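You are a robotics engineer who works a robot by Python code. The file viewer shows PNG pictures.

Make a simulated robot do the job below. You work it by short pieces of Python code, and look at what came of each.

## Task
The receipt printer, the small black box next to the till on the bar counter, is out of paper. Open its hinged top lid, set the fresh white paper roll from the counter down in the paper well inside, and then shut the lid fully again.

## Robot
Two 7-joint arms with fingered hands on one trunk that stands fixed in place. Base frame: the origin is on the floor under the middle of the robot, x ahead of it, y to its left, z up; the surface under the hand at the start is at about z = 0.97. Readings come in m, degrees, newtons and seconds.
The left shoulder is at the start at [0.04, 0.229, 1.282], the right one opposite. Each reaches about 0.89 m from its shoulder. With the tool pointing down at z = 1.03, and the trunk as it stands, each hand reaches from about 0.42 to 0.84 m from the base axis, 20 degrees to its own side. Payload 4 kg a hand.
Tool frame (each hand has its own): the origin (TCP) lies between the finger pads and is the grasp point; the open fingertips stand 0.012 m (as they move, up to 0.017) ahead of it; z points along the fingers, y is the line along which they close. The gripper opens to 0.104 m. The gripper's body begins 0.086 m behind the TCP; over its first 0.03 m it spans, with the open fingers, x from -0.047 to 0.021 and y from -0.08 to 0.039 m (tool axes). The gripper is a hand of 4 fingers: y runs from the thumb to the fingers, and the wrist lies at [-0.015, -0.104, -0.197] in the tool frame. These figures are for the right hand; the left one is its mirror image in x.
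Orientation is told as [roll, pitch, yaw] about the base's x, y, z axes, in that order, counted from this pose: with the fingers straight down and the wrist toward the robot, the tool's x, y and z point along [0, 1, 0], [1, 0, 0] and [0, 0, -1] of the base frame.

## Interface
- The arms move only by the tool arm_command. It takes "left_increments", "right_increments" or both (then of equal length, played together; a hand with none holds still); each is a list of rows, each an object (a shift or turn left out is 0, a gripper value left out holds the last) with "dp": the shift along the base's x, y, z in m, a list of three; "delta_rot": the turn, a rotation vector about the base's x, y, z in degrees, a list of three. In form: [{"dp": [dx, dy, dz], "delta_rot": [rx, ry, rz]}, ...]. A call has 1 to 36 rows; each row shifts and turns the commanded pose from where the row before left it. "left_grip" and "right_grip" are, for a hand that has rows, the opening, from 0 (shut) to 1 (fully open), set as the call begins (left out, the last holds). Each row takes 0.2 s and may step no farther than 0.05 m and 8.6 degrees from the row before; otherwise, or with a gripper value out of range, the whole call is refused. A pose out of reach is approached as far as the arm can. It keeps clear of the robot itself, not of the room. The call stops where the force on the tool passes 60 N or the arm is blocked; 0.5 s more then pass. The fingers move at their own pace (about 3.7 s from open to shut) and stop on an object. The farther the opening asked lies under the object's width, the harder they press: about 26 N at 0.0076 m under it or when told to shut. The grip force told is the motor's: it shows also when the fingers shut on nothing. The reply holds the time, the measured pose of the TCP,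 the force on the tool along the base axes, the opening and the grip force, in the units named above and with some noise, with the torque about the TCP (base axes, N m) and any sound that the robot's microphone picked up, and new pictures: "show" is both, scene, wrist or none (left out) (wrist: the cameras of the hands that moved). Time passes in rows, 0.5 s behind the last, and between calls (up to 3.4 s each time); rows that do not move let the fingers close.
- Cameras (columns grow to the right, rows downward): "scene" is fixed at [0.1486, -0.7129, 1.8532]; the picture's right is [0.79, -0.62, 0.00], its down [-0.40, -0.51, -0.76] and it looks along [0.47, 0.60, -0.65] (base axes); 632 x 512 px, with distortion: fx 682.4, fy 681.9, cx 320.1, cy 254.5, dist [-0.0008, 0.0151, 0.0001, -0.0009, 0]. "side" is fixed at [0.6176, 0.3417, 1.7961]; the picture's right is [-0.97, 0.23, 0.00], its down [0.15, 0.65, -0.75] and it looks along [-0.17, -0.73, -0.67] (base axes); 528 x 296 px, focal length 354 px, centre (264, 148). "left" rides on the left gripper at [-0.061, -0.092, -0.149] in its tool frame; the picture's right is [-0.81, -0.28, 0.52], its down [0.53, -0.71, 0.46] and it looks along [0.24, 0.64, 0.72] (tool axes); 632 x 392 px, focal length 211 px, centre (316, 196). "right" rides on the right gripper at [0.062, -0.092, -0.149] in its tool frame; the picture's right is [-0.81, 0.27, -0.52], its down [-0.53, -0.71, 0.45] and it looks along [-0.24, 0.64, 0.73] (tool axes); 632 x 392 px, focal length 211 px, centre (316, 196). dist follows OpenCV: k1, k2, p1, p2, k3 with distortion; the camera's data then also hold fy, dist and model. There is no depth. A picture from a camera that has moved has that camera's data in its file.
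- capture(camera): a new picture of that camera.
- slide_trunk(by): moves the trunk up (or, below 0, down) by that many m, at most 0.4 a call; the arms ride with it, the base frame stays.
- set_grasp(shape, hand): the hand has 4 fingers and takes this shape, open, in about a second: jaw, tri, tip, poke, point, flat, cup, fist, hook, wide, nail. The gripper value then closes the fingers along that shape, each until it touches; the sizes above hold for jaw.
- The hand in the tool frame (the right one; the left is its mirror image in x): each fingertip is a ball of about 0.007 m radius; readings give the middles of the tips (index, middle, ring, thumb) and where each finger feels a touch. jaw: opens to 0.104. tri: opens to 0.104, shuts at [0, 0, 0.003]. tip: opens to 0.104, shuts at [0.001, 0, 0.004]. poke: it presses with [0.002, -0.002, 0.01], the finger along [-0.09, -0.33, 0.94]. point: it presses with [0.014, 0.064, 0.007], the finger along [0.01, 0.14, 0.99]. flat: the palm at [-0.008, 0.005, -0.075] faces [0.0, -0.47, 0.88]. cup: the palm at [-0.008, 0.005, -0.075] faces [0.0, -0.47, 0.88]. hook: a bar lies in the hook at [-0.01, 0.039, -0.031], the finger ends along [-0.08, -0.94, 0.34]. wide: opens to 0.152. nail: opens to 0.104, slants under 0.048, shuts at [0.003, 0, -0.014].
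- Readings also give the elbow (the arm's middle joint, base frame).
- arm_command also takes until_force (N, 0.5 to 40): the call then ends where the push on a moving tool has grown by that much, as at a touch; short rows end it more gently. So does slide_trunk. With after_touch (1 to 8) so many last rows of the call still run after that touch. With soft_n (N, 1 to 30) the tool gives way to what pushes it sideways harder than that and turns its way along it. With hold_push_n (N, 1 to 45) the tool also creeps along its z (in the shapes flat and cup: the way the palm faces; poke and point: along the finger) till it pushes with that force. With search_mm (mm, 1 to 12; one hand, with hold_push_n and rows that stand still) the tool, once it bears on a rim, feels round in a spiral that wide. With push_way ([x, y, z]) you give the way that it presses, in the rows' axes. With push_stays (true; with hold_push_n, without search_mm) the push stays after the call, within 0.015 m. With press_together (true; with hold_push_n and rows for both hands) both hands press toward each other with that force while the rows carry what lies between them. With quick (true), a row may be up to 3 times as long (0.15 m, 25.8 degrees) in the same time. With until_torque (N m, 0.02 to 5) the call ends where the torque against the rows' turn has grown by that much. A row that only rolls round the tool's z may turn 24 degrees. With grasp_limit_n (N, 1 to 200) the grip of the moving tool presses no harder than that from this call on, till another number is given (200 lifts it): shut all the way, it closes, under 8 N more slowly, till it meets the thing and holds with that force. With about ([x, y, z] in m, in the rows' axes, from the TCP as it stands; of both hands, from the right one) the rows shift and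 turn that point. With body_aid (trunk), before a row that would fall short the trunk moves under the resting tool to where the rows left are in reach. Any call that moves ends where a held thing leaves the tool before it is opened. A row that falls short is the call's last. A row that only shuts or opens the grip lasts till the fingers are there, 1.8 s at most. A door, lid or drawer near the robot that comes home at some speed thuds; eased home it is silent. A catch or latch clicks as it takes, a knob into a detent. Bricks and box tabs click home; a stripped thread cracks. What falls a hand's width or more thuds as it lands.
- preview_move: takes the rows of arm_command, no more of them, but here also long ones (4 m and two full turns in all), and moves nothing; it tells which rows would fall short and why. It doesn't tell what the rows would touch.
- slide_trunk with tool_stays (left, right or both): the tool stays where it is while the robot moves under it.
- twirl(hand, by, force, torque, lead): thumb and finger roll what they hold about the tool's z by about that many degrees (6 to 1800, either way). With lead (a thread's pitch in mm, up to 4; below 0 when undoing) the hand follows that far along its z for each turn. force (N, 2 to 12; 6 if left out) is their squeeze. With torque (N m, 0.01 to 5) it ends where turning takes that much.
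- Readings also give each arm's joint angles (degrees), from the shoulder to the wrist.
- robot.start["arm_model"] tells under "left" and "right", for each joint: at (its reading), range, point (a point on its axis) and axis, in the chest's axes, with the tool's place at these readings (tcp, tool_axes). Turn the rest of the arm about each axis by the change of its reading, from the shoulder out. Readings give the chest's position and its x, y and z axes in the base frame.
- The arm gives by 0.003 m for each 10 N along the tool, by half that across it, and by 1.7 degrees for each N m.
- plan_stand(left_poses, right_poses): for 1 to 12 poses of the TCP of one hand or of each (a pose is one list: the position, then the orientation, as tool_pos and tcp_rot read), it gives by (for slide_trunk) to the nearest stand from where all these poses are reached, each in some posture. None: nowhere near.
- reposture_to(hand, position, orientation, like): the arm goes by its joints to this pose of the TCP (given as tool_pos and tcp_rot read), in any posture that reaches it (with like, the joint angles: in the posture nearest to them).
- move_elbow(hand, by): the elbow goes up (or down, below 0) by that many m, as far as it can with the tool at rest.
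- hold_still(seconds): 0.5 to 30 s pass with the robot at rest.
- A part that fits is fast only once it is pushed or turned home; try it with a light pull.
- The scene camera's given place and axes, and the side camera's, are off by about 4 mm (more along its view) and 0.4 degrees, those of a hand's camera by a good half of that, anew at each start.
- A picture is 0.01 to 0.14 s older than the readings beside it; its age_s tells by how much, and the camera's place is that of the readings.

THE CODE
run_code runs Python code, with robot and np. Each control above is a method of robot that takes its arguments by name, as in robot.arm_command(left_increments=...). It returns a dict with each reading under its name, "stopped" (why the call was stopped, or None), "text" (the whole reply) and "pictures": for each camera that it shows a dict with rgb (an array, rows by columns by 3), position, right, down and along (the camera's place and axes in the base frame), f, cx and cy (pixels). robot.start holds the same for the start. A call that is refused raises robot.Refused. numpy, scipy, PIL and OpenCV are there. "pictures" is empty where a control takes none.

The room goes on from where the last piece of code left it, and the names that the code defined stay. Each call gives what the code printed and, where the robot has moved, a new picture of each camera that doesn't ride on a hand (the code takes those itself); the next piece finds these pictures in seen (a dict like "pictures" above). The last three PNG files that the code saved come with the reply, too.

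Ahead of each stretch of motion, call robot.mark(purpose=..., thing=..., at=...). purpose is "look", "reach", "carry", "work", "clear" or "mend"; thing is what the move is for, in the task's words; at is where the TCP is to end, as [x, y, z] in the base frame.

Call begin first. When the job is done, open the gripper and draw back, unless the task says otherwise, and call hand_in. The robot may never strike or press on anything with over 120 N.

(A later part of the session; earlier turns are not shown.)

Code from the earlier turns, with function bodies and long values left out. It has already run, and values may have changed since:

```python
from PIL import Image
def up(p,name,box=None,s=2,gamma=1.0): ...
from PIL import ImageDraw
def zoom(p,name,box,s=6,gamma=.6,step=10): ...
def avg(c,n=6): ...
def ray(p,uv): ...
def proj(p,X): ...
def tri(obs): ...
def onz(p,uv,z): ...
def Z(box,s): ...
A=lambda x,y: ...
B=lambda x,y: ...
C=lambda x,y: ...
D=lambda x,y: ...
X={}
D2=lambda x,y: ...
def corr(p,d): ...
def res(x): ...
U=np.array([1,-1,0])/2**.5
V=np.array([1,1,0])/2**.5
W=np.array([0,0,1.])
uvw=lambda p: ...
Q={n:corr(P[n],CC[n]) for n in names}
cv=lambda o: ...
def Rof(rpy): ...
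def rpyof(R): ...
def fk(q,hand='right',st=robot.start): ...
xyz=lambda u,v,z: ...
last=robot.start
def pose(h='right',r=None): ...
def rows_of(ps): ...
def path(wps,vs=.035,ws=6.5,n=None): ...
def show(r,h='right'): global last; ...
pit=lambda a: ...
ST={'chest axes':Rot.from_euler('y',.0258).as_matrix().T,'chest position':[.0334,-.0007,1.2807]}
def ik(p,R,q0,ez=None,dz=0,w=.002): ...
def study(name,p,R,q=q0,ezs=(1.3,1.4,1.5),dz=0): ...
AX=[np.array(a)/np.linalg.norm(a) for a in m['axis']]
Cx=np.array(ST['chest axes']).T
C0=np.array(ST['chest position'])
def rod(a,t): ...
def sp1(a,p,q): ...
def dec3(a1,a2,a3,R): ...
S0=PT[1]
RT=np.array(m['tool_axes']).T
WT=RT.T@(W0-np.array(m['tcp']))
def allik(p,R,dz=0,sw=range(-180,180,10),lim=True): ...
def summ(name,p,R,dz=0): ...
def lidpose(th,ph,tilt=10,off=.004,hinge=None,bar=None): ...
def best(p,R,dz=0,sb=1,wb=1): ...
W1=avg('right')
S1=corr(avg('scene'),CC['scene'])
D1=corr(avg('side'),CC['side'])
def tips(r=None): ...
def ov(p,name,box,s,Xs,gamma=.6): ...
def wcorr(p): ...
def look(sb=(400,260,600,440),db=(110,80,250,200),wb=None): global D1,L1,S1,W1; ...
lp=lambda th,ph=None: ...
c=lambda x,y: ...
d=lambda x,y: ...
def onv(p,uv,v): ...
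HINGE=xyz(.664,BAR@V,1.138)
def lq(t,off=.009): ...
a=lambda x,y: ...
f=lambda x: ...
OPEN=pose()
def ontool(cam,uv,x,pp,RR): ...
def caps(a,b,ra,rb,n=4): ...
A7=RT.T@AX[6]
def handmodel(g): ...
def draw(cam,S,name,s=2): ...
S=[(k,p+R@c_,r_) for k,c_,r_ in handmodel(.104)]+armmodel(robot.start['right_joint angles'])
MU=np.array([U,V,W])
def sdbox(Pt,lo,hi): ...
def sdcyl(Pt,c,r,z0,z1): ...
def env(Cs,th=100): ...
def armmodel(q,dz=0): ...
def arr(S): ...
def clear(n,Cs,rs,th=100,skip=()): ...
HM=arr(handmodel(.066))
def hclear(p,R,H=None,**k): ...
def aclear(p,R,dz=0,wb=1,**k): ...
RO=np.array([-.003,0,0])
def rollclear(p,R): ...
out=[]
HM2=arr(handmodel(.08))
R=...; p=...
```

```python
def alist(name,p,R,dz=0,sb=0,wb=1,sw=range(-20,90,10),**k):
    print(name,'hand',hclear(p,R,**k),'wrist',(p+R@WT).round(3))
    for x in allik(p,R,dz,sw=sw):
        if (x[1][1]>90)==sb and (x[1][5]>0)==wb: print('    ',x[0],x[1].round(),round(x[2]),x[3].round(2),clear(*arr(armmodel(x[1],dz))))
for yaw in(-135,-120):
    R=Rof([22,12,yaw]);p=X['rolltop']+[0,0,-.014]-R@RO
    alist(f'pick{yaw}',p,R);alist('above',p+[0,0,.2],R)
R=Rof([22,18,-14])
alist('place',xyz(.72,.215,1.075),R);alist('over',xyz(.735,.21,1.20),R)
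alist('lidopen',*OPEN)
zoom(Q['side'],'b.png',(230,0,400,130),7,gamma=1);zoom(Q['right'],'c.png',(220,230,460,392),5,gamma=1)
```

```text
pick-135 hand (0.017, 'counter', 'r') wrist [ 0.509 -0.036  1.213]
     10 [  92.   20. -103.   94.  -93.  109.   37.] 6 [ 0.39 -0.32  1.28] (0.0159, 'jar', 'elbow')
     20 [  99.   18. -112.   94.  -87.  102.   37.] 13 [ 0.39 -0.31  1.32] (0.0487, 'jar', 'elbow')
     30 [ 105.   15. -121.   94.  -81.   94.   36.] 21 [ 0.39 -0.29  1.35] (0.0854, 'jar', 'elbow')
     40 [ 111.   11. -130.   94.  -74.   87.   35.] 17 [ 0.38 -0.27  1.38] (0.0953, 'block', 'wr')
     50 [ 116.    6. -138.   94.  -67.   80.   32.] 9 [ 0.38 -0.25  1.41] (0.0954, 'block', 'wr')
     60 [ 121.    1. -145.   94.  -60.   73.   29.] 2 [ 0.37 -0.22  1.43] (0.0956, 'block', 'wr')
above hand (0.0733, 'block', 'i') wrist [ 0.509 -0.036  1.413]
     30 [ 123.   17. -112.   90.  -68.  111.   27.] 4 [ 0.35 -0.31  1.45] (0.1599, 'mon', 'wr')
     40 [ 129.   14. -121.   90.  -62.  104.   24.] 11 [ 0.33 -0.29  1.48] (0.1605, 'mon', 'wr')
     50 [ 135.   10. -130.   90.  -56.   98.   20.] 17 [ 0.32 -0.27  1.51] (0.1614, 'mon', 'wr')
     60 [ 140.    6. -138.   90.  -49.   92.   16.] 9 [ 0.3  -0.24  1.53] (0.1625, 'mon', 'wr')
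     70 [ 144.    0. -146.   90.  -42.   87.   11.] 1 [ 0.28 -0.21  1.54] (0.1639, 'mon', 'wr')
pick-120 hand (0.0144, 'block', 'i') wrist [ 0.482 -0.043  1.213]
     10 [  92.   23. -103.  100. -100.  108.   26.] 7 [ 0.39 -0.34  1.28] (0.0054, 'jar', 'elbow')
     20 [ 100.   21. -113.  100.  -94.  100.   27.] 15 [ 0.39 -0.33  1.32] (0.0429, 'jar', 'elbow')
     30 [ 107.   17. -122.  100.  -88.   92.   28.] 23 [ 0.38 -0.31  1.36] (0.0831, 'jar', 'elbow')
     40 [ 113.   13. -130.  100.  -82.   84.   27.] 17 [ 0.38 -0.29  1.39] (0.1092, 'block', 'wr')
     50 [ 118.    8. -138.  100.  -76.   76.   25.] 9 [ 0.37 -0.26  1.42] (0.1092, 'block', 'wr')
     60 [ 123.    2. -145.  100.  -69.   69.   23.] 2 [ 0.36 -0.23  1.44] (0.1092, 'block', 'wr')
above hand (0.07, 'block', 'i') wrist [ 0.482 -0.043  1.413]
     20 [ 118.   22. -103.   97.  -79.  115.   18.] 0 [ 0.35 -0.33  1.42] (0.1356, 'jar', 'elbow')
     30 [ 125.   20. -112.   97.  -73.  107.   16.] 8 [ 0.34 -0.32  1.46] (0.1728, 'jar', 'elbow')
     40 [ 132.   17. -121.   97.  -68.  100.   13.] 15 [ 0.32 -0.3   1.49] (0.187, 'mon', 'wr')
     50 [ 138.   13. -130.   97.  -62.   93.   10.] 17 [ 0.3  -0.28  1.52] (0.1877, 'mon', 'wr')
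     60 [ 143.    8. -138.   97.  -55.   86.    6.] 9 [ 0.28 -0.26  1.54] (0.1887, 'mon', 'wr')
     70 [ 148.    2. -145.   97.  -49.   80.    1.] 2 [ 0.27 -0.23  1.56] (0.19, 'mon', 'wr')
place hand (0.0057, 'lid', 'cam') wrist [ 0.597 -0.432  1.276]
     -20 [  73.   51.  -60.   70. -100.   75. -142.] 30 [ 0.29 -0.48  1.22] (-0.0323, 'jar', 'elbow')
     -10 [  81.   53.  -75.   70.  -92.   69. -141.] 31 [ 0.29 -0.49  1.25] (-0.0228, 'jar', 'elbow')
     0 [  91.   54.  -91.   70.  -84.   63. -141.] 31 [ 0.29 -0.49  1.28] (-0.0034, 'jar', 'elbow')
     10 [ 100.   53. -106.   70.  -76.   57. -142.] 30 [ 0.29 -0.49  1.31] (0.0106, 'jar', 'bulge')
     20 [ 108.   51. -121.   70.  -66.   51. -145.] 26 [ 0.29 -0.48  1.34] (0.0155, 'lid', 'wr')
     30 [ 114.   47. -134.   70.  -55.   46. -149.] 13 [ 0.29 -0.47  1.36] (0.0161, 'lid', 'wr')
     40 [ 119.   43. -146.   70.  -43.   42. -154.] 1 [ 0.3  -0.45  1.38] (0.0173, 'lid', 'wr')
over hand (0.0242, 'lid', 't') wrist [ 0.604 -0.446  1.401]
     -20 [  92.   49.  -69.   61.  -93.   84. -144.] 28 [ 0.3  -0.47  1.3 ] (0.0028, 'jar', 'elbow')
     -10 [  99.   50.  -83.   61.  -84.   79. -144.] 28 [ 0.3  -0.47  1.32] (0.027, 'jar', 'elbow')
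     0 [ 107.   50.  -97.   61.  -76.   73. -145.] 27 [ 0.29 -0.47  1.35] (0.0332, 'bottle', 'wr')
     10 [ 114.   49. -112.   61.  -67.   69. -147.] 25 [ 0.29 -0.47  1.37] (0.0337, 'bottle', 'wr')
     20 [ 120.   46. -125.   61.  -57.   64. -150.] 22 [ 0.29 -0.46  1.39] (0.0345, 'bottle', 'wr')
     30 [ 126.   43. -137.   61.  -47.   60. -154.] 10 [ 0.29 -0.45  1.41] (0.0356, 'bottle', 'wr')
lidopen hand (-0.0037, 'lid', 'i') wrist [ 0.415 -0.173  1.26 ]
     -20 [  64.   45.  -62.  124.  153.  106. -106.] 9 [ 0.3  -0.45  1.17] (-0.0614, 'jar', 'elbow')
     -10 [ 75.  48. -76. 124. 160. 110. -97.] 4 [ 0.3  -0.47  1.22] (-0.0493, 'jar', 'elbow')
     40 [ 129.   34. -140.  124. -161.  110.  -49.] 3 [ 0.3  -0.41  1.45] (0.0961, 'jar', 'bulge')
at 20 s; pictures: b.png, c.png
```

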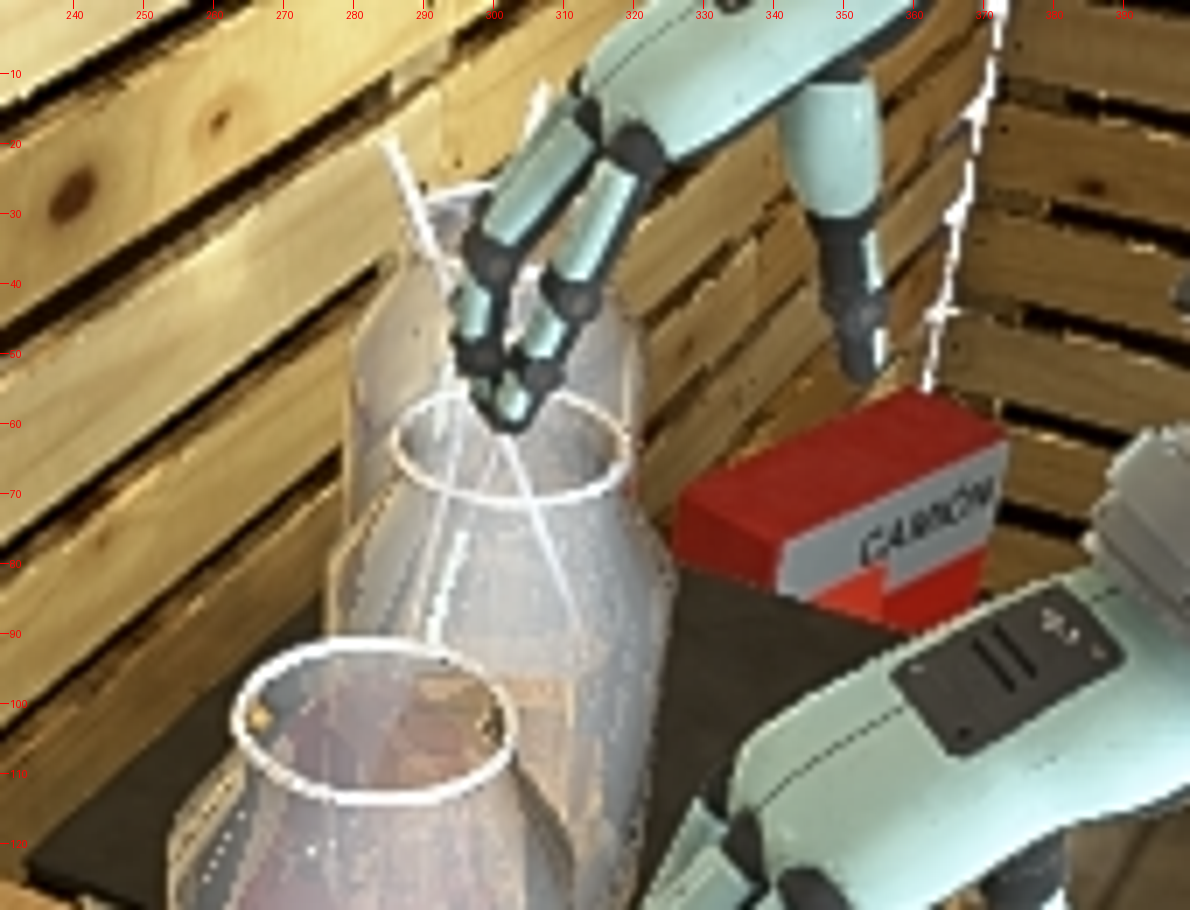

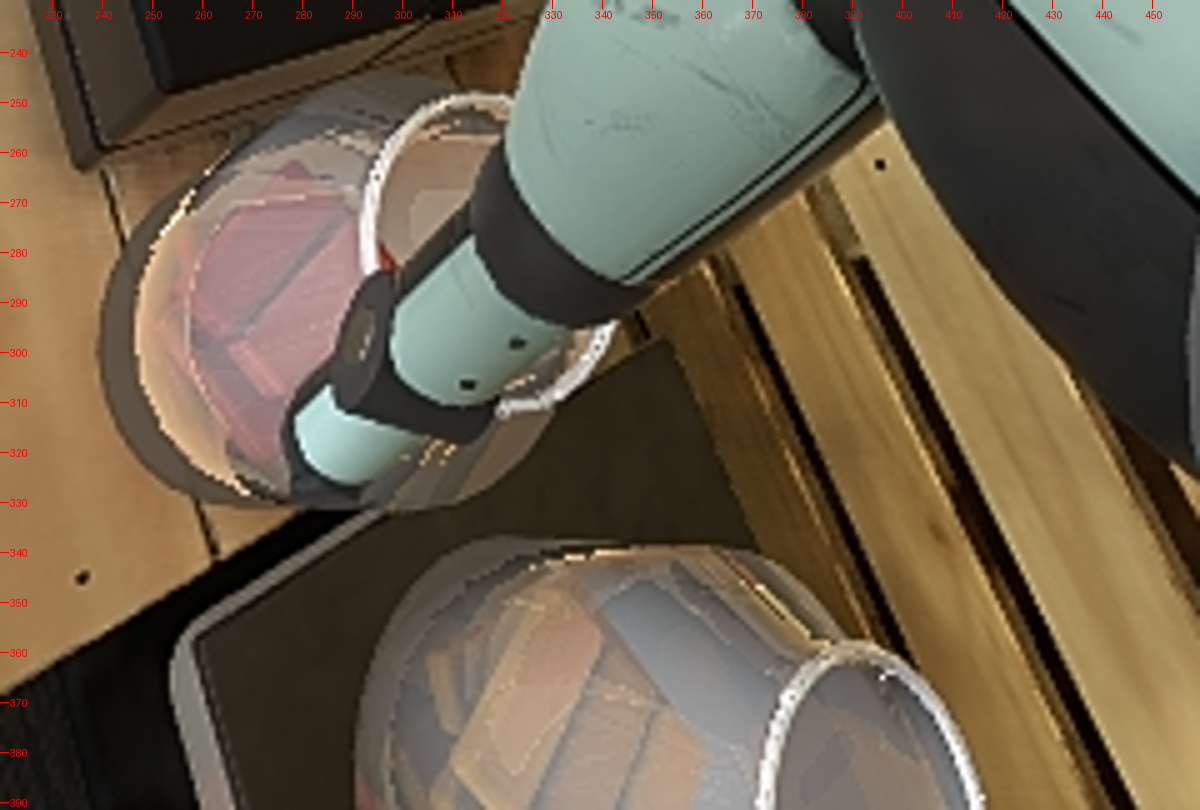

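```python
_env=env
def env(Cs,th=100):
    E=_env(Cs,th);Pt=Cs@MU.T
    E['jar2']=np.minimum(sdcyl(Pt,[.635,-.27],.09,.97,1.18),sdcyl(Pt,[.635,-.27],.06,.97,1.24));return E
def sim(qa,qb,verbose=True):
    pa,pb=fk(qa,st=ST)[0],fk(qb,st=ST)[0];worst=(9,);dev=0;sink=0
    for t in np.linspace(0,1,15):
        q=qa+(qb-qa)*t;p,R,js=fk(q,st=ST);h=hclear(p,R);a_=clear(*arr(armmodel(q)))
        s_=np.clip((p-pa)@(pb-pa)/((pb-pa)@(pb-pa)),0,1);dv=np.linalg.norm(p-pa-s_*(pb-pa));dev=max(dev,dv);sink=max(sink,min(pa[2],pb[2])-p[2])
        if 0<t<1: worst=min(worst,h,a_)
        if verbose: print(round(t,2),p.round(3),rpyof(R).round(),'wr',js[5].round(2),'el',js[3].round(2),h,a_,round(dv,3))
    return worst,round(dev,3),round(sink,3)
def qbest(p,R,sb,sw):
    g=[x for x in allik(p,R,0,sw=range(-20,90,2)) if (x[1][1]>90)==sb and x[1][5]>0]
    return min(g,key=lambda x:abs(x[0]-sw))[1] if g else None
P1=(xyz(.585,.21,1.295),Rof([10,-55,-45]))
qa=qbest(*P1,1,30);print(qa,hclear(*P1))
Rp=Rof([22,12,-125])
for z in (1.12,1.2,1.28):
  for sw in(35,50):
    qb=qbest(xyz(.44,.27,z),Rp,0,sw);print(z,sw,qb.round(),sim(qa,qb,False))
sim(qa,qbest(xyz(.44,.27,1.2),Rp,0,50))
```

```text
[ -50.7901151   141.31490018   54.56797999  130.92720344 -152.91480549
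  114.49259331  -57.87141845] (0.0376, 'lid', 'm')
1.12 35 [ 119.   15. -118.  102.  -73.   97.   30.] ((-0.075, 'jar', 'bulge'), np.float64(0.386), np.float64(0.104))
1.12 50 [ 129.    8. -131.  102.  -64.   86.   25.] ((-0.0916, 'jar', 'r'), np.float64(0.377), np.float64(0.11))
1.2 35 [ 126.   16. -114.   99.  -68.  104.   25.] ((-0.0682, 'jar', 'r'), np.float64(0.382), np.float64(0.145))
1.2 50 [ 136.   10. -128.   99.  -59.   93.   19.] ((-0.0791, 'jar', 'r'), np.float64(0.373), np.float64(0.152))
1.28 35 [ 132.   16. -111.   92.  -64.  112.   19.] ((-0.0644, 'jar', 'r'), np.float64(0.388), np.float64(0.195))
1.28 50 [ 142.   11. -124.   92.  -55.  102.   13.] ((-0.0647, 'block', 'i'), np.float64(0.379), np.float64(0.203))
0.0 [ 0.562 -0.265  1.295] [ 10. -55. -45.] wr [ 0.37 -0.15  1.32] el [ 0.29 -0.43  1.44] (0.0376, 'lid', 'm') (0.1289, 'jar', 'bulge') 0.0
0.07 [ 0.54  -0.39   1.316] [ 20. -51. -70.] wr [ 0.39 -0.23  1.35] el [ 0.23 -0.47  1.46] (0.0224, 'lid', 't') (0.1153, 'jar', 'bulge') 0.129
0.14 [ 0.495 -0.494  1.31 ] [ 28. -41. -90.] wr [ 0.39 -0.31  1.37] el [ 0.16 -0.51  1.45] (0.0696, 'jar', 't') (0.1025, 'jar', 'wr') 0.238
0.21 [ 0.448 -0.562  1.27 ] [  30.  -26. -104.] wr [ 0.38 -0.37  1.37] el [ 0.11 -0.54  1.42] (0.0431, 'jar', 't') (0.0811, 'jar', 'wr') 0.319
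0.29 [ 0.417 -0.587  1.207] [  28.  -10. -113.] wr [ 0.37 -0.42  1.35] el [ 0.08 -0.56  1.37] (0.0231, 'jar', 't') (0.0652, 'jar', 'wr') 0.364
0.36 [ 0.412 -0.569  1.139] [  23.    6. -118.] wr [ 0.37 -0.45  1.32] el [ 0.08 -0.57  1.31] (-0.0071, 'jar', 't') (0.04, 'jar', 'wr') 0.373
0.43 [ 0.43  -0.513  1.083] [  16.   20. -122.] wr [ 0.39 -0.45  1.29] el [ 0.1  -0.57  1.26] (-0.0475, 'jar', 'flange') (0.0016, 'jar', 'bulge') 0.352
0.5 [ 0.459 -0.431  1.053] [   8.   30. -125.] wr [ 0.42 -0.41  1.27] el [ 0.14 -0.56  1.22] (-0.0791, 'jar', 'r') (-0.0425, 'jar', 'bulge') 0.31
0.57 [ 0.486 -0.338  1.048] [  -0.   37. -126.] wr [ 0.45 -0.36  1.27] el [ 0.2  -0.54  1.21] (-0.0717, 'block', 't') (-0.0521, 'jar', 'bulge') 0.251
0.64 [ 0.5   -0.247  1.062] [  -7.   39. -125.] wr [ 0.48 -0.29  1.28] el [ 0.26 -0.5   1.22] (-0.0526, 'block', 'i') (-0.038, 'jar', 'bulge') 0.185
0.71 [ 0.501 -0.172  1.084] [  -9.   37. -122.] wr [ 0.49 -0.21  1.3 ] el [ 0.31 -0.46  1.25] (-0.0118, 'block', 'i') (-0.043, 'jar', 'elbow') 0.127
0.79 [ 0.494 -0.121  1.107] [  -7.   32. -119.] wr [ 0.49 -0.14  1.33] el [ 0.34 -0.42  1.31] (0.0328, 'block', 'i') (0.0112, 'jar', 'elbow') 0.094
0.86 [ 0.488 -0.096  1.129] [  -1.   25. -117.] wr [ 0.48 -0.08  1.35] el [ 0.36 -0.37  1.38] (0.0638, 'block', 'i') (0.0802, 'jar', 'elbow') 0.077
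0.93 [ 0.491 -0.098  1.156] [   9.   17. -119.] wr [ 0.47 -0.04  1.37] el [ 0.35 -0.32  1.45] (0.0717, 'block', 'i') (0.1613, 'jar', 'elbow') 0.05
1.0 [ 0.502 -0.12   1.2  ] [  22.   12. -125.] wr [ 0.47 -0.02  1.4 ] el [ 0.31 -0.27  1.51] (0.0738, 'block', 'i') (0.2025, 'mon', 'wr') 0.0
at 20 s; pictures: none, as the robot has not moved
```

```python
RT0=X['rolltop'].copy(); RH=.057; RR_=.030
def pickpose(rl,pt,yaw,depth=.009,ox=-.004):
    R=Rof([rl,pt,yaw]); zt=max((R@[0,-.037,.003])[2],(R@[.006,.037,.004])[2],(R@[-.011,.037,.004])[2])
    c_=R@np.array([ox,0,.0035]);return np.array([RT0[0]-c_[0],RT0[1]-c_[1],RT0[2]-depth-zt]),R
def amargin(p,R,dz=0):
    g=[x for x in allik(p,R,dz,sw=range(10,70,2)) if x[1][1]>90 and x[1][5]>0]
    if not g: return None
    b=max(g,key=lambda x:x[2]);return round(b[2],1),b[1].round().tolist()
HM2=arr(handmodel(.074))
for yaw in (45,55,65,75):
  for pt in (0,8,16):
    for rl in (-15,-10,-5,0):
        p,R=pickpose(rl,pt,yaw);h=hclear(p,R,HM2)
        if h[0]>-.001: print(yaw,pt,rl,h,amargin(p,R),amargin(p,R,-.04) and amargin(p,R,-.04)[0])
```

```text
45 0 -15 (0.0126, 'block', 'r') (np.float64(5.0), [-61.0, 141.0, 43.0, 123.0, -135.0, 37.0, -121.0]) 7.8
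45 0 -10 (0.0116, 'block', 'r') (np.float64(5.6), [-60.0, 140.0, 43.0, 120.0, -128.0, 32.0, -125.0]) 8.5
45 0 -5 (0.0085, 'block', 'palm') (np.float64(6.5), [-59.0, 141.0, 40.0, 118.0, -120.0, 25.0, -130.0]) 9.3
45 8 -15 (0.0126, 'block', 'r') (np.float64(2.5), [-63.0, 144.0, 48.0, 118.0, -119.0, 43.0, -135.0]) 4.9
45 8 -10 (0.0116, 'block', 'r') (np.float64(3.1), [-62.0, 144.0, 46.0, 116.0, -112.0, 37.0, -139.0]) 5.9
45 8 -5 (0.0083, 'block', 'palm') (np.float64(4.1), [-62.0, 143.0, 45.0, 113.0, -103.0, 33.0, -145.0]) 6.7
45 16 -15 (0.0126, 'block', 'r') None 1.9
45 16 -10 (0.0116, 'block', 'r') (np.float64(0.3), [-65.0, 147.0, 50.0, 111.0, -100.0, 45.0, -149.0]) 2.8
45 16 -5 (0.0083, 'block', 'palm') (np.float64(0.9), [-65.0, 146.0, 50.0, 108.0, -93.0, 42.0, -154.0]) 2.8
55 0 -15 (0.0208, 'block', 'r') (np.float64(6.2), [-59.0, 141.0, 40.0, 121.0, -131.0, 27.0, -132.0]) 9.2
55 0 -10 (0.0152, 'block', 'flange') (np.float64(6.8), [-59.0, 140.0, 40.0, 118.0, -119.0, 23.0, -142.0]) 9.7
55 0 -5 (0.0055, 'block', 'palm') (np.float64(7.3), [-59.0, 140.0, 39.0, 115.0, -102.0, 20.0, -156.0]) 7.0
55 8 -15 (0.0209, 'block', 'r') (np.float64(3.7), [-61.0, 143.0, 45.0, 117.0, -115.0, 35.0, -148.0]) 6.5
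55 8 -10 (0.018, 'block', 'palm') (np.float64(4.3), [-61.0, 143.0, 45.0, 115.0, -104.0, 32.0, -155.0]) 6.9
55 8 -5 (0.0075, 'block', 'palm') (np.float64(4.3), [-62.0, 142.0, 45.0, 112.0, -92.0, 30.0, -165.0]) 3.1
55 16 -15 (0.0149, 'counter', 'i') (np.float64(0.7), [-65.0, 146.0, 50.0, 113.0, -104.0, 43.0, -157.0]) 3.1
55 16 -10 (0.0153, 'counter', 'i') (np.float64(1.2), [-65.0, 146.0, 50.0, 110.0, -96.0, 41.0, -163.0]) 3.1
55 16 -5 (0.0095, 'block', 'palm') (np.float64(0.9), [-65.0, 145.0, 50.0, 107.0, -87.0, 40.0, -169.0]) 0.8
65 0 -15 (0.015, 'block', 'flange') (np.float64(7.3), [-59.0, 139.0, 39.0, 119.0, -119.0, 20.0, -154.0]) 7.9
65 0 -10 (0.0066, 'block', 'flange') (np.float64(2.7), [-55.0, 143.0, 33.0, 115.0, -97.0, 12.0, -169.0]) None
65 0 -5 (-0.0009, 'block', 'flange') (np.float64(5.2), [-58.0, 141.0, 37.0, 112.0, -72.0, 16.0, 167.0]) 7.8
65 8 -15 (0.0219, 'block', 't') (np.float64(4.8), [-61.0, 142.0, 44.0, 116.0, -106.0, 29.0, -165.0]) 1.4
65 8 -10 (0.0135, 'block', 'flange') None None
65 8 -5 (0.0049, 'block', 'flange') (np.float64(1.4), [-58.0, 146.0, 39.0, 109.0, -73.0, 24.0, 170.0]) 3.6
65 16 -15 (0.0149, 'counter', 'i') (np.float64(1.0), [-64.0, 145.0, 49.0, 113.0, -100.0, 40.0, -171.0]) None
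65 16 -10 (0.0153, 'counter', 'i') None None
65 16 -5 (0.0095, 'block', 'flange') None 0.2
65 16 0 (0.0004, 'block', 'flange') (np.float64(0.6), [-65.0, 146.0, 47.0, 102.0, -69.0, 39.0, 168.0]) 2.9
75 0 -15 (0.0056, 'block', 'flange') (np.float64(3.0), [-54.0, 144.0, 31.0, 115.0, -86.0, 8.0, 169.0]) 9.9
75 0 -10 (-0.0009, 'block', 'flange') (np.float64(6.6), [-58.0, 140.0, 37.0, 112.0, -63.0, 16.0, 147.0]) 9.7
75 8 -15 (0.0145, 'block', 't') (np.float64(0.3), [-64.0, 139.0, 48.0, 114.0, -94.0, 29.0, 172.0]) 5.6
75 8 -10 (0.008, 'block', 'flange') (np.float64(4.3), [-62.0, 142.0, 44.0, 110.0, -78.0, 27.0, 161.0]) 6.8
75 8 -5 (0.0008, 'block', 'flange') (np.float64(3.7), [-61.0, 143.0, 43.0, 107.0, -63.0, 28.0, 150.0]) 6.1
75 16 -15 (0.0149, 'counter', 'i') None 3.0
75 16 -10 (0.0152, 'block', 't') (np.float64(1.3), [-63.0, 146.0, 47.0, 108.0, -81.0, 36.0, 165.0]) 3.8
75 16 -5 (0.0073, 'block', 'flange') (np.float64(0.8), [-64.0, 146.0, 47.0, 104.0, -71.0, 38.0, 159.0]) 3.2
75 16 0 (-0.0009, 'block', 'flange') (np.float64(0.1), [-65.0, 147.0, 48.0, 100.0, -62.0, 40.0, 153.0]) 2.4
at 20 s; pictures: none, as the robot has not moved
```

```python
from scipy.optimize import differential_evolution
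ang=np.linspace(0,2*np.pi,24,endpoint=False); circ=np.c_[np.cos(ang),np.sin(ang),0*ang]*RR_
def inhand(pk): 
    Pw=np.r_[RT0+circ,RT0+circ-[0,0,RH]];return (Pw-pk[0])@pk[1],pk[1].T@W
FLOOR=1.03
def place_eval(x,IH,full=False):
    rl,pt,yaw,u,v=x;R=Rof([rl,pt,yaw]);Pw=IH[0]@R.T;z=FLOOR-Pw[:,2].min();p=xyz(u,v,z);Pu=(p+Pw)@MU.T
    rc=min(Pu[:,0].min()-.662,.808-Pu[:,0].max(),Pu[:,1].min()-.155,.256-Pu[:,1].max())
    tilt=np.degrees(np.arccos((R@IH[1])[2]));h=hclear(p,R)
    w=p+R@WT;e=np.array([.315,-.43,1.39]);d5=(w-e)/np.linalg.norm(w-e)
    a_=clear(['wr','bulge'],np.array([w,w-d5*.125]),np.array([.055,.062]))
    reach=np.linalg.norm(w-(C0+Cx@S0))
    if full: return dict(z=round(z,4),roll=round(rc,4),tilt=round(tilt,1),hand=h,arm=aclear(p,R),reach=round(reach,3))
    return min(rc,h[0],a_[0]-.006),tilt,reach
for pk in [(-8,8,50)]:
  IH=inhand(pickpose(*pk))
  for T in (12,20,26,32):
    def f(x):
        c_,t,re=place_eval(x,IH);return -c_+max(0,t-T)*.002+max(0,re-.60)
    s=differential_evolution(f,[(-10,30),(-10,30),(-40,-8),(.70,.76),(.19,.23)],maxiter=25,popsize=10,seed=1,polish=False)
    print(pk,T,s.x.round(3),place_eval(s.x,IH,True))
```

```text
(-8, 8, 50) 12 [ -4.626  19.799 -27.878   0.737   0.2  ] {'z': np.float64(1.0813), 'roll': np.float64(0.0109), 'tilt': np.float64(12.2), 'hand': (-0.0057, 'far', 'r'), 'arm': ((-0.004, 'lid', 'wr'), [-64.0, 146.0, 40.0, 63.0, -69.0, 61.0, -135.0]), 'reach': np.float64(0.595)}
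(-8, 8, 50) 20 [  0.614  26.091 -29.249   0.722   0.198] {'z': np.float64(1.0837), 'roll': np.float64(0.0079), 'tilt': np.float64(19.9), 'hand': (0.0073, 'far', 'r'), 'arm': ((0.0102, 'lid', 'wr'), [-64.0, 145.0, 39.0, 61.0, -60.0, 64.0, -137.0]), 'reach': np.float64(0.6)}
(-8, 8, 50) 26 [  8.056  26.577 -31.955   0.721   0.201] {'z': np.float64(1.085), 'roll': np.float64(0.0097), 'tilt': np.float64(24.0), 'hand': (0.009, 'far', 'm'), 'arm': ((0.0145, 'lid', 'wr'), [-62.0, 142.0, 37.0, 64.0, -56.0, 59.0, -133.0]), 'reach': np.float64(0.593)}
(-8, 8, 50) 32 [ 13.511  24.586 -12.32    0.716   0.2  ] {'z': np.float64(1.0857), 'roll': np.float64(0.0093), 'tilt': np.float64(26.4), 'hand': (0.0091, 'far', 'r'), 'arm': ((0.0276, 'lid', 'wr'), [-60.0, 143.0, 31.0, 63.0, -41.0, 53.0, -159.0]), 'reach': np.float64(0.594)}
at 20 s; pictures: none, as the robot has not moved
```

```python
pl,Rl=pose('left');hm=arr(handmodel(.104));LC=np.r_[pl+(hm[1]*[-1,1,1])@Rl.T,[pl+Rl@(WT*[-1,1,1])]];LR=np.r_[hm[2],.06]
_env2=env
def env(Cs,th=100):
    E=_env2(Cs,th);E['left']=(np.linalg.norm(Cs[:,None]-LC[None],axis=2)-LR).min(1);return E
PK=pickpose(-5.5,11,50);IH=inhand(PK);print(uvw(PK[0]),hclear(*PK,HM2),amargin(*PK))
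for x in [(8,24,-22,.72,.203),(6,24,-20,.72,.202),(10,24,-18,.719,.203),(8,22,-18,.722,.203)]: print(x,place_eval(x,IH,True))
def check(ps,H=None,IH=None,th=100,skip=()):
    for i,(p,R) in enumerate(ps):
        s_=f'{i} {uvw(p).round(3)} {rpyof(R).round()} {hclear(p,R,H,th=th,skip=skip)} {aclear(p,R,th=th)}'
        if IH is not None: s_+=str(clear(['roll']*48,p+IH[0]@R.T,np.zeros(48),th))
        print(s_)
p,R=pose()
rel=[(p-R[:,2]*.0021*i,R) for i in range(7)]
wps=[rel[-1],(xyz(.598,.208,1.278),Rof([10,-52,-41])),(xyz(.53,.215,1.235),Rof([3,-20,-2])),(xyz(.455,.255,1.16),Rof([-5,4,38])),(PK[0]+xyz(-.008,0,.06),PK[1])]
ps1=rel+path(wps,ws=7.5)[1:];print(len(ps1));check(ps1[7:],HM2)
rows=rows_of(ps1);print(max(np.linalg.norm(r_['delta_rot']) for r_ in rows))
print(robot.preview_move(right_increments=rows_of(ps1[:1]+ps1[6:]+[PK]))['text'])
```

```text
[0.46626249 0.26963989 1.01782249] (0.0096, 'block', 'palm') (np.float64(2.9), [-62.0, 144.0, 46.0, 111.0, -95.0, 34.0, -157.0])
(8, 24, -22, 0.72, 0.203) {'z': np.float64(1.0818), 'roll': np.float64(0.0123), 'tilt': np.float64(18.3), 'hand': (0.0048, 'lid', 'cam'), 'arm': ((0.011, 'lid', 'wr'), [-62.0, 142.0, 37.0, 65.0, -56.0, 56.0, -143.0]), 'reach': np.float64(0.59)}
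(6, 24, -20, 0.72, 0.202) {'z': np.float64(1.0814), 'roll': np.float64(0.0118), 'tilt': np.float64(17.0), 'hand': (0.0005, 'lid', 'cam'), 'arm': ((0.0102, 'lid', 'wr'), [-62.0, 143.0, 37.0, 64.0, -57.0, 57.0, -145.0]), 'reach': np.float64(0.592)}
(10, 24, -18, 0.719, 0.203) {'z': np.float64(1.0823), 'roll': np.float64(0.0124), 'tilt': np.float64(19.7), 'hand': (0.0052, 'lid', 'cam'), 'arm': ((0.0162, 'lid', 'wr'), [-62.0, 141.0, 37.0, 64.0, -52.0, 55.0, -148.0]), 'reach': np.float64(0.591)}
(8, 22, -18, 0.722, 0.203) {'z': np.float64(1.0815), 'roll': np.float64(0.0125), 'tilt': np.float64(17.0), 'hand': (-0.0012, 'lid', 'cam'), 'arm': ((0.0092, 'lid', 'wr'), [-61.0, 141.0, 37.0, 66.0, -56.0, 54.0, -147.0]), 'reach': np.float64(0.587)}
29
0 [0.621 0.215 1.269] [ 10. -61. -45.] (0.0048, 'lid', 'm') ((0.0897, 'left', 'wr'), [-53.0, 143.0, 45.0, 127.0, -162.0, 112.0, -53.0])
1 [0.614 0.213 1.273] [ 10. -58. -44.] (0.0076, 'lid', 'm') ((0.0843, 'left', 'wr'), [-50.0, 143.0, 45.0, 128.0, -159.0, 111.0, -53.0])
2 [0.605 0.21  1.277] [ 11. -55. -43.] (0.0115, 'lid', 'm') ((0.0812, 'left', 'wr'), [-51.0, 139.0, 50.0, 130.0, -158.0, 109.0, -57.0])
3 [0.595 0.208 1.278] [  9. -51. -40.] (0.0154, 'lid', 'm') ((0.0827, 'left', 'wr'), [-48.0, 137.0, 50.0, 132.0, -153.0, 105.0, -57.0])
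4 [0.585 0.207 1.276] [  7. -47. -34.] (0.0186, 'lid', 'r') ((0.0863, 'left', 'wr'), [-55.0, 131.0, 62.0, 134.0, -154.0, 104.0, -68.0])
5 [0.574 0.207 1.272] [  5. -42. -28.] (0.0182, 'handle', 'm') ((0.093, 'left', 'wr'), [-57.0, 127.0, 68.0, 136.0, -151.0, 99.0, -74.0])
6 [0.564 0.207 1.265] [  4. -37. -22.] (0.0139, 'handle', 'r') ((0.1034, 'left', 'wr'), [-53.0, 124.0, 66.0, 136.0, -145.0, 91.0, -77.0])
7 [0.555 0.208 1.257] [  3. -32. -16.] (0.0131, 'handle', 'r') ((0.0942, 'jar2', 'elbow'), [-56.0, 121.0, 72.0, 136.0, -140.0, 86.0, -84.0])
8 [0.545 0.21  1.249] [  3. -27. -10.] (0.0185, 'handle', 'r') ((0.0966, 'jar2', 'elbow'), [-53.0, 119.0, 69.0, 135.0, -134.0, 78.0, -89.0])
9 [0.536 0.213 1.24 ] [  3. -23.  -5.] (0.0253, 'handle', 'r') ((0.0988, 'jar2', 'elbow'), [-51.0, 118.0, 67.0, 134.0, -128.0, 71.0, -94.0])
10 [0.525 0.217 1.232] [  3. -18.   0.] (0.0362, 'handle', 'r') ((0.1004, 'jar2', 'elbow'), [-50.0, 118.0, 66.0, 132.0, -122.0, 66.0, -100.0])
11 [0.513 0.222 1.223] [  2. -14.   6.] (0.0492, 'handle', 'r') ((0.1013, 'jar2', 'elbow'), [-51.0, 119.0, 67.0, 130.0, -116.0, 63.0, -108.0])
12 [0.499 0.229 1.214] [  1. -11.  12.] (0.066, 'handle', 'r') ((0.1157, 'jar', 'bulge'), [-45.0, 122.0, 60.0, 128.0, -110.0, 57.0, -113.0])
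13 [0.485 0.236 1.204] [-1. -7. 19.] (0.0643, 'block', 'm') ((0.1241, 'left', 'wr'), [-42.0, 127.0, 55.0, 126.0, -104.0, 52.0, -120.0])
14 [0.472 0.243 1.192] [-3. -3. 26.] (0.0519, 'block', 'm') ((0.1116, 'left', 'wr'), [-46.0, 129.0, 58.0, 124.0, -100.0, 52.0, -129.0])
15 [0.462 0.25  1.179] [-4.  0. 32.] (0.0409, 'block', 'r') ((0.0993, 'left', 'wr'), [-50.0, 131.0, 60.0, 122.0, -96.0, 52.0, -137.0])
16 [0.455 0.255 1.162] [-5.  4. 37.] (0.0291, 'block', 'r') ((0.0901, 'left', 'wr'), [-53.0, 133.0, 62.0, 120.0, -93.0, 52.0, -144.0])
17 [0.454 0.259 1.141] [-5.  6. 42.] (0.0218, 'block', 'r') ((0.0861, 'left', 'wr'), [-52.0, 136.0, 56.0, 118.0, -89.0, 47.0, -150.0])
18 [0.454 0.263 1.118] [-5.  8. 45.] (0.0221, 'block', 'r') ((0.0882, 'left', 'wr'), [-55.0, 137.0, 57.0, 116.0, -89.0, 47.0, -155.0])
19 [0.456 0.266 1.098] [-5. 10. 48.] (0.0229, 'block', 'r') ((0.0941, 'left', 'wr'), [-59.0, 138.0, 57.0, 115.0, -89.0, 46.0, -158.0])
20 [0.457 0.269 1.084] [-5. 11. 49.] (0.023, 'block', 'r') ((0.098, 'jar', 'bulge'), [-56.0, 141.0, 51.0, 113.0, -87.0, 42.0, -160.0])
21 [0.458 0.27  1.078] [-5. 11. 50.] (0.0229, 'block', 'r') ((0.0954, 'jar', 'bulge'), [-57.0, 142.0, 51.0, 113.0, -87.0, 42.0, -161.0])
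7.544856442199051
every row is in reach
right fingertips at the last pose, as now bent (base frame): [[0.516, -0.132, 1.013], [0.527, -0.146, 1.017], [0.541, -0.154, 1.021], [0.516, -0.142, 1.017]]
at 20 s; pictures: scene, side
```

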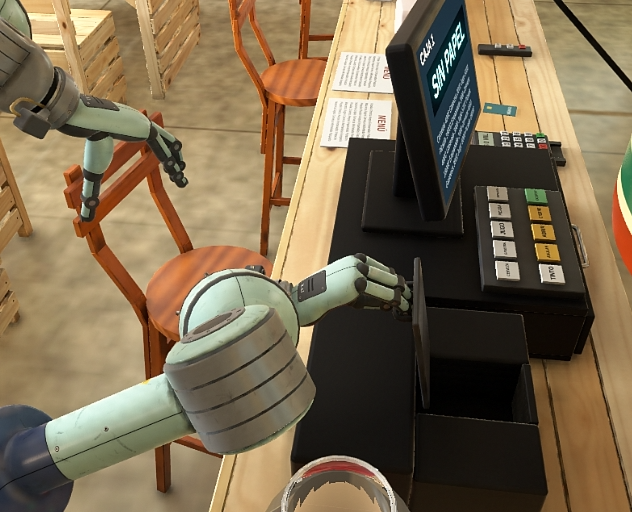

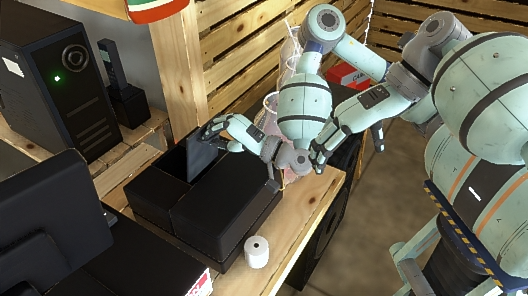

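```python
p,R=pose()
rel=[(p-R[:,2]*s_,R) for s_ in [0,.0015,.0035,.0056,.0077,.0098,.012]]
rel+=[(p-R[:,2]*.017,pit(-1)@R),(p-R[:,2]*.024,pit(-3)@R),(p-R[:,2]*.031-W*.001,pit(-5)@R)]
robot.mark(purpose='clear',thing='printer lid handle',at=rel[-1][0].tolist())
r=robot.arm_command(right_increments=rows_of(rel),right_grip=.45);show(r)
look(sb=(320,220,560,460),db=(140,60,320,210))
```

```text
stopped: None t 21.8
{'tool_pos': [0.578, -0.2789, 1.2763], 'tcp_rot': [9.9, -57.0, -45.3], 'force': [0.4, -0.3, -0.3], 'wrist_torque': [0.01, -0.01, 0.03], 'finger_gap': 0.0474, 'finger_force': 0.1, 'shape': 'jaw', 'fingertips': [[0.0063, 0.0309, 0.004], [-0.0107, 0.031, 0.0035], [-0.0277, 0.0307, 0.0003], [0.0005, -0.0318, 0.0026]], 'joint angles': [-48.0, 144.7, 44.5, 128.9, -153.7, 111.0, -50.5], 'elbow': [0.2737, -0.4073, 1.4692], "joints allow a turn about the tool's z of": [10.0, -40.0]}
uvw [0.6059 0.2115 1.2763] F uvw [ 0.5  0.1 -0.3]
{'trunk travel left (down, up)': [-0.487, 0.02], 'chest position': [0.0163, 0.0005, 1.2817]}
at 22 s; pictures: scene, side, ab.png, l.png, r.png
```

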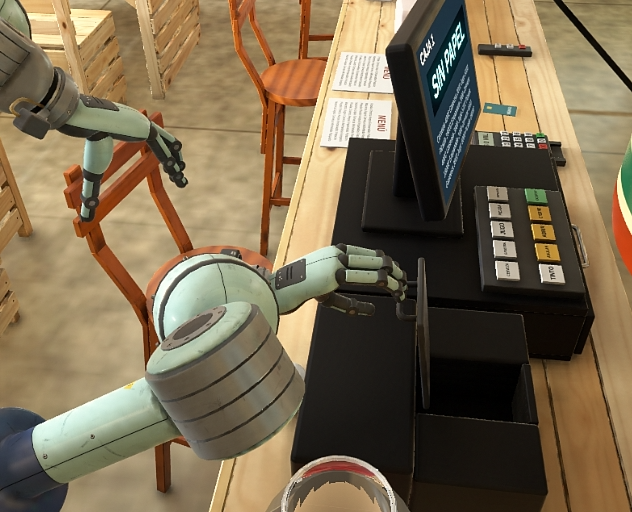

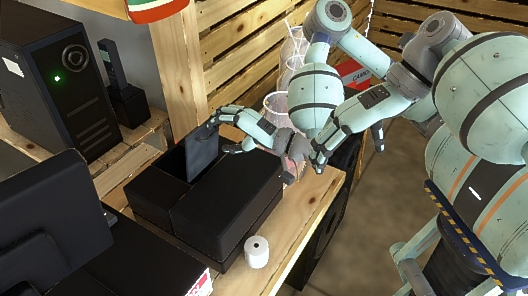

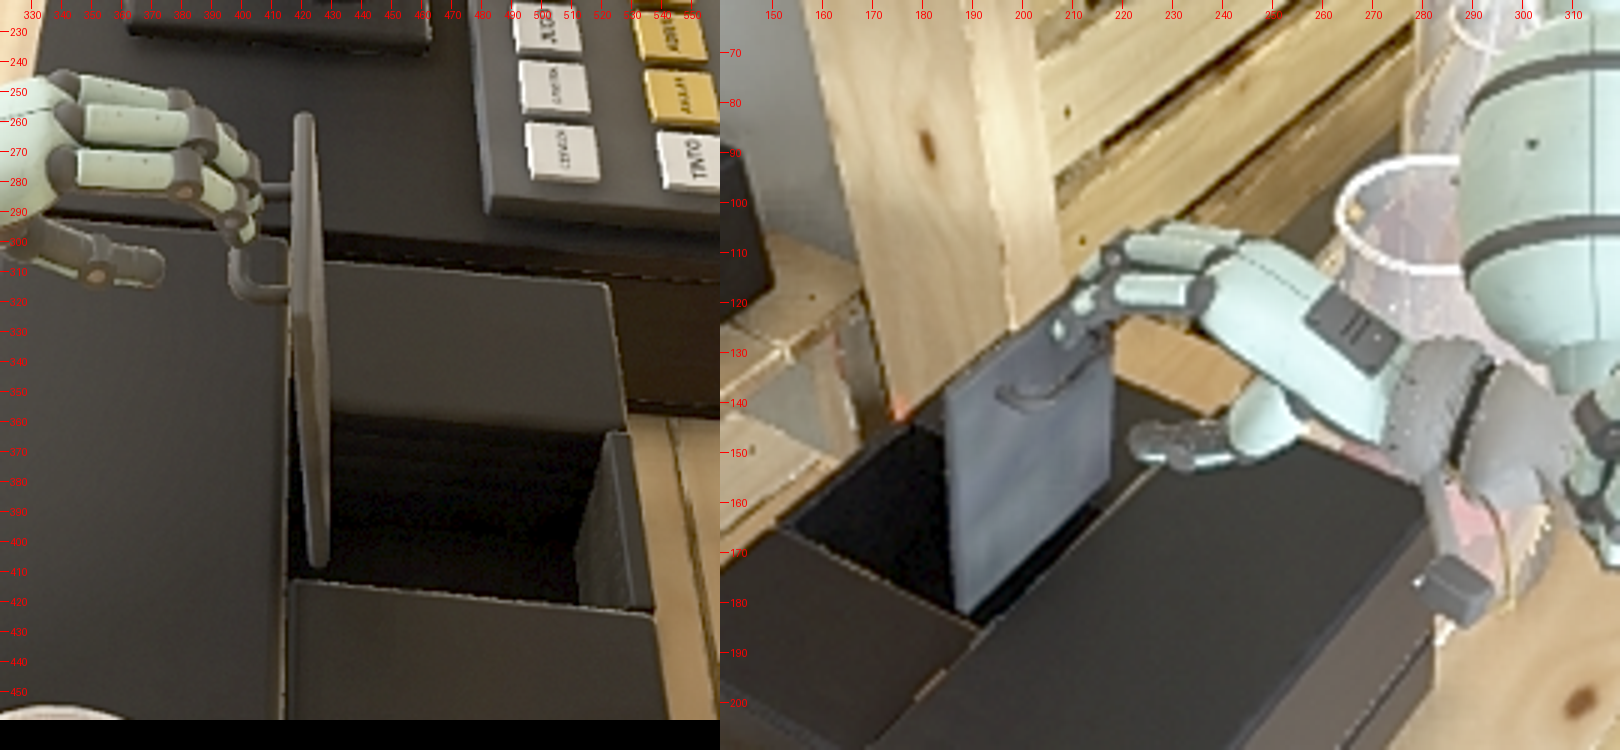

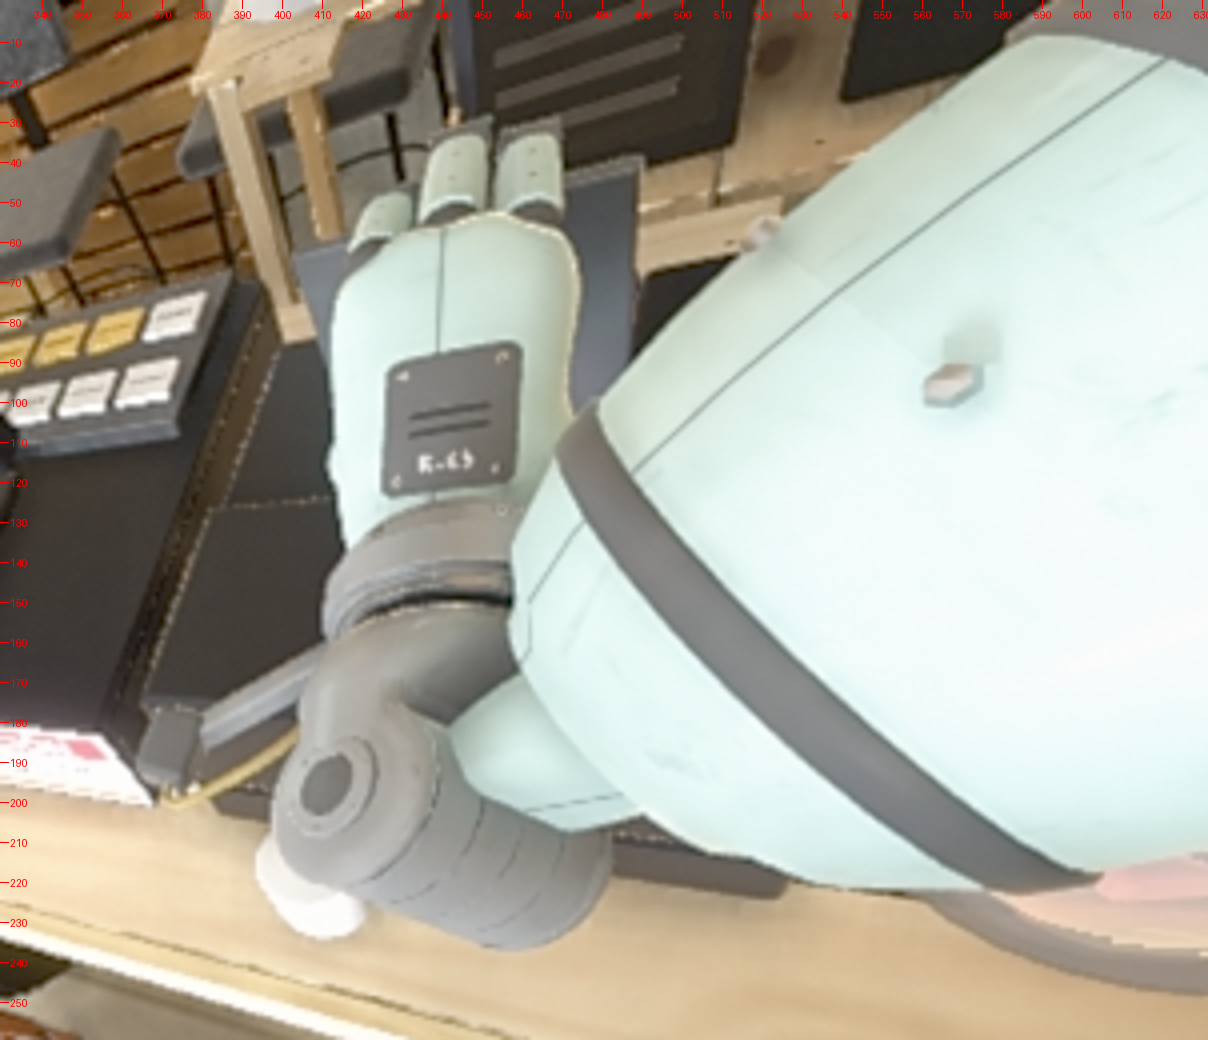

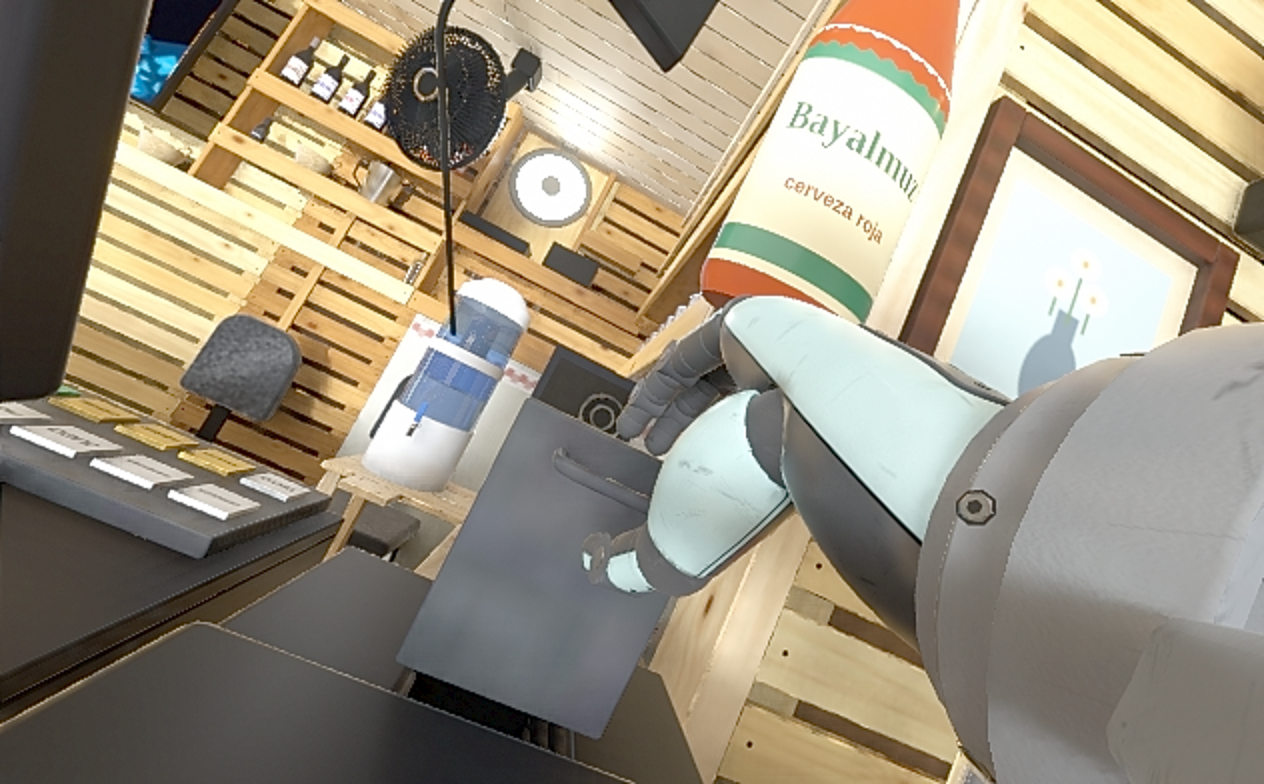

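```python
S3=avg('scene',3)
df=np.abs(S3['rgb'][250:330,412:440].astype(float)-S1['rgb'][250:330,412:440]).mean();print('diff',df)
HM2=arr(handmodel(.078))
wps=[pose(),(xyz(.58,.21,1.275),Rof([8,-49,-38])),(xyz(.52,.218,1.235),Rof([3,-20,-2])),(xyz(.452,.255,1.16),Rof([-5,4,38])),(PK[0]+xyz(-.005,0,.05),PK[1])]
ps1=path(wps,ws=7.5);rows=rows_of(ps1);print(len(rows),max(np.linalg.norm(r_['delta_rot']) for r_ in rows),min(hclear(*x,HM2,th=98.5) for x in ps1))
pv=robot.preview_move(right_increments=rows)['text'];print(pv)
if df<3 and pv.startswith('every'):
    robot.mark(purpose='reach',thing='paper roll',at=PK[0].tolist())
    r=robot.arm_command(right_increments=rows,right_grip=.76);show(r);print(uvw(ps1[-1][0]))
    look(sb=(200,240,460,460),db=(180,140,340,296))
    ov(W1,'r.png',(200,160,420,360),6,tips()+list(RT0+circ)+[RT0])
```

```text
diff 0.48333333333333334
22 7.510768527534407 (0.0154, 'lid', 'm')
every row is in reach
right fingertips at the last pose, as now bent (base frame): [[0.532, -0.109, 1.057], [0.545, -0.12, 1.058], [0.558, -0.129, 1.064], [0.497, -0.16, 1.07]]
stopped: None t 26.5
{'tool_pos': [0.5187, -0.1346, 1.0662], 'tcp_rot': [-5.1, 11.3, 49.7], 'force': [-0.4, 0.2, -0.4], 'wrist_torque': [-0.01, 0.0, 0.01], 'finger_gap': 0.0779, 'finger_force': 0.1, 'shape': 'jaw', 'fingertips': [[0.006, 0.0458, 0.0033], [-0.0103, 0.0458, 0.0039], [-0.0275, 0.0464, -0.0003], [-0.0003, -0.0479, 0.0024]], 'joint angles': [-58.0, 142.3, 49.8, 112.2, -87.6, 40.2, -160.9], 'elbow': [0.2954, -0.4192, 1.4161], "joints allow a turn about the tool's z of": [40.0, 0.0]}
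uvw [0.462  0.2716 1.0662] F uvw [-0.4 -0.1 -0.4]
{'trunk travel left (down, up)': [-0.487, 0.02], 'chest position': [0.0173, -0.0001, 1.2814]}
[0.46126249 0.26963989 1.06782249]
at 27 s; pictures: scene, side, ab.png, l.png, r.png
```

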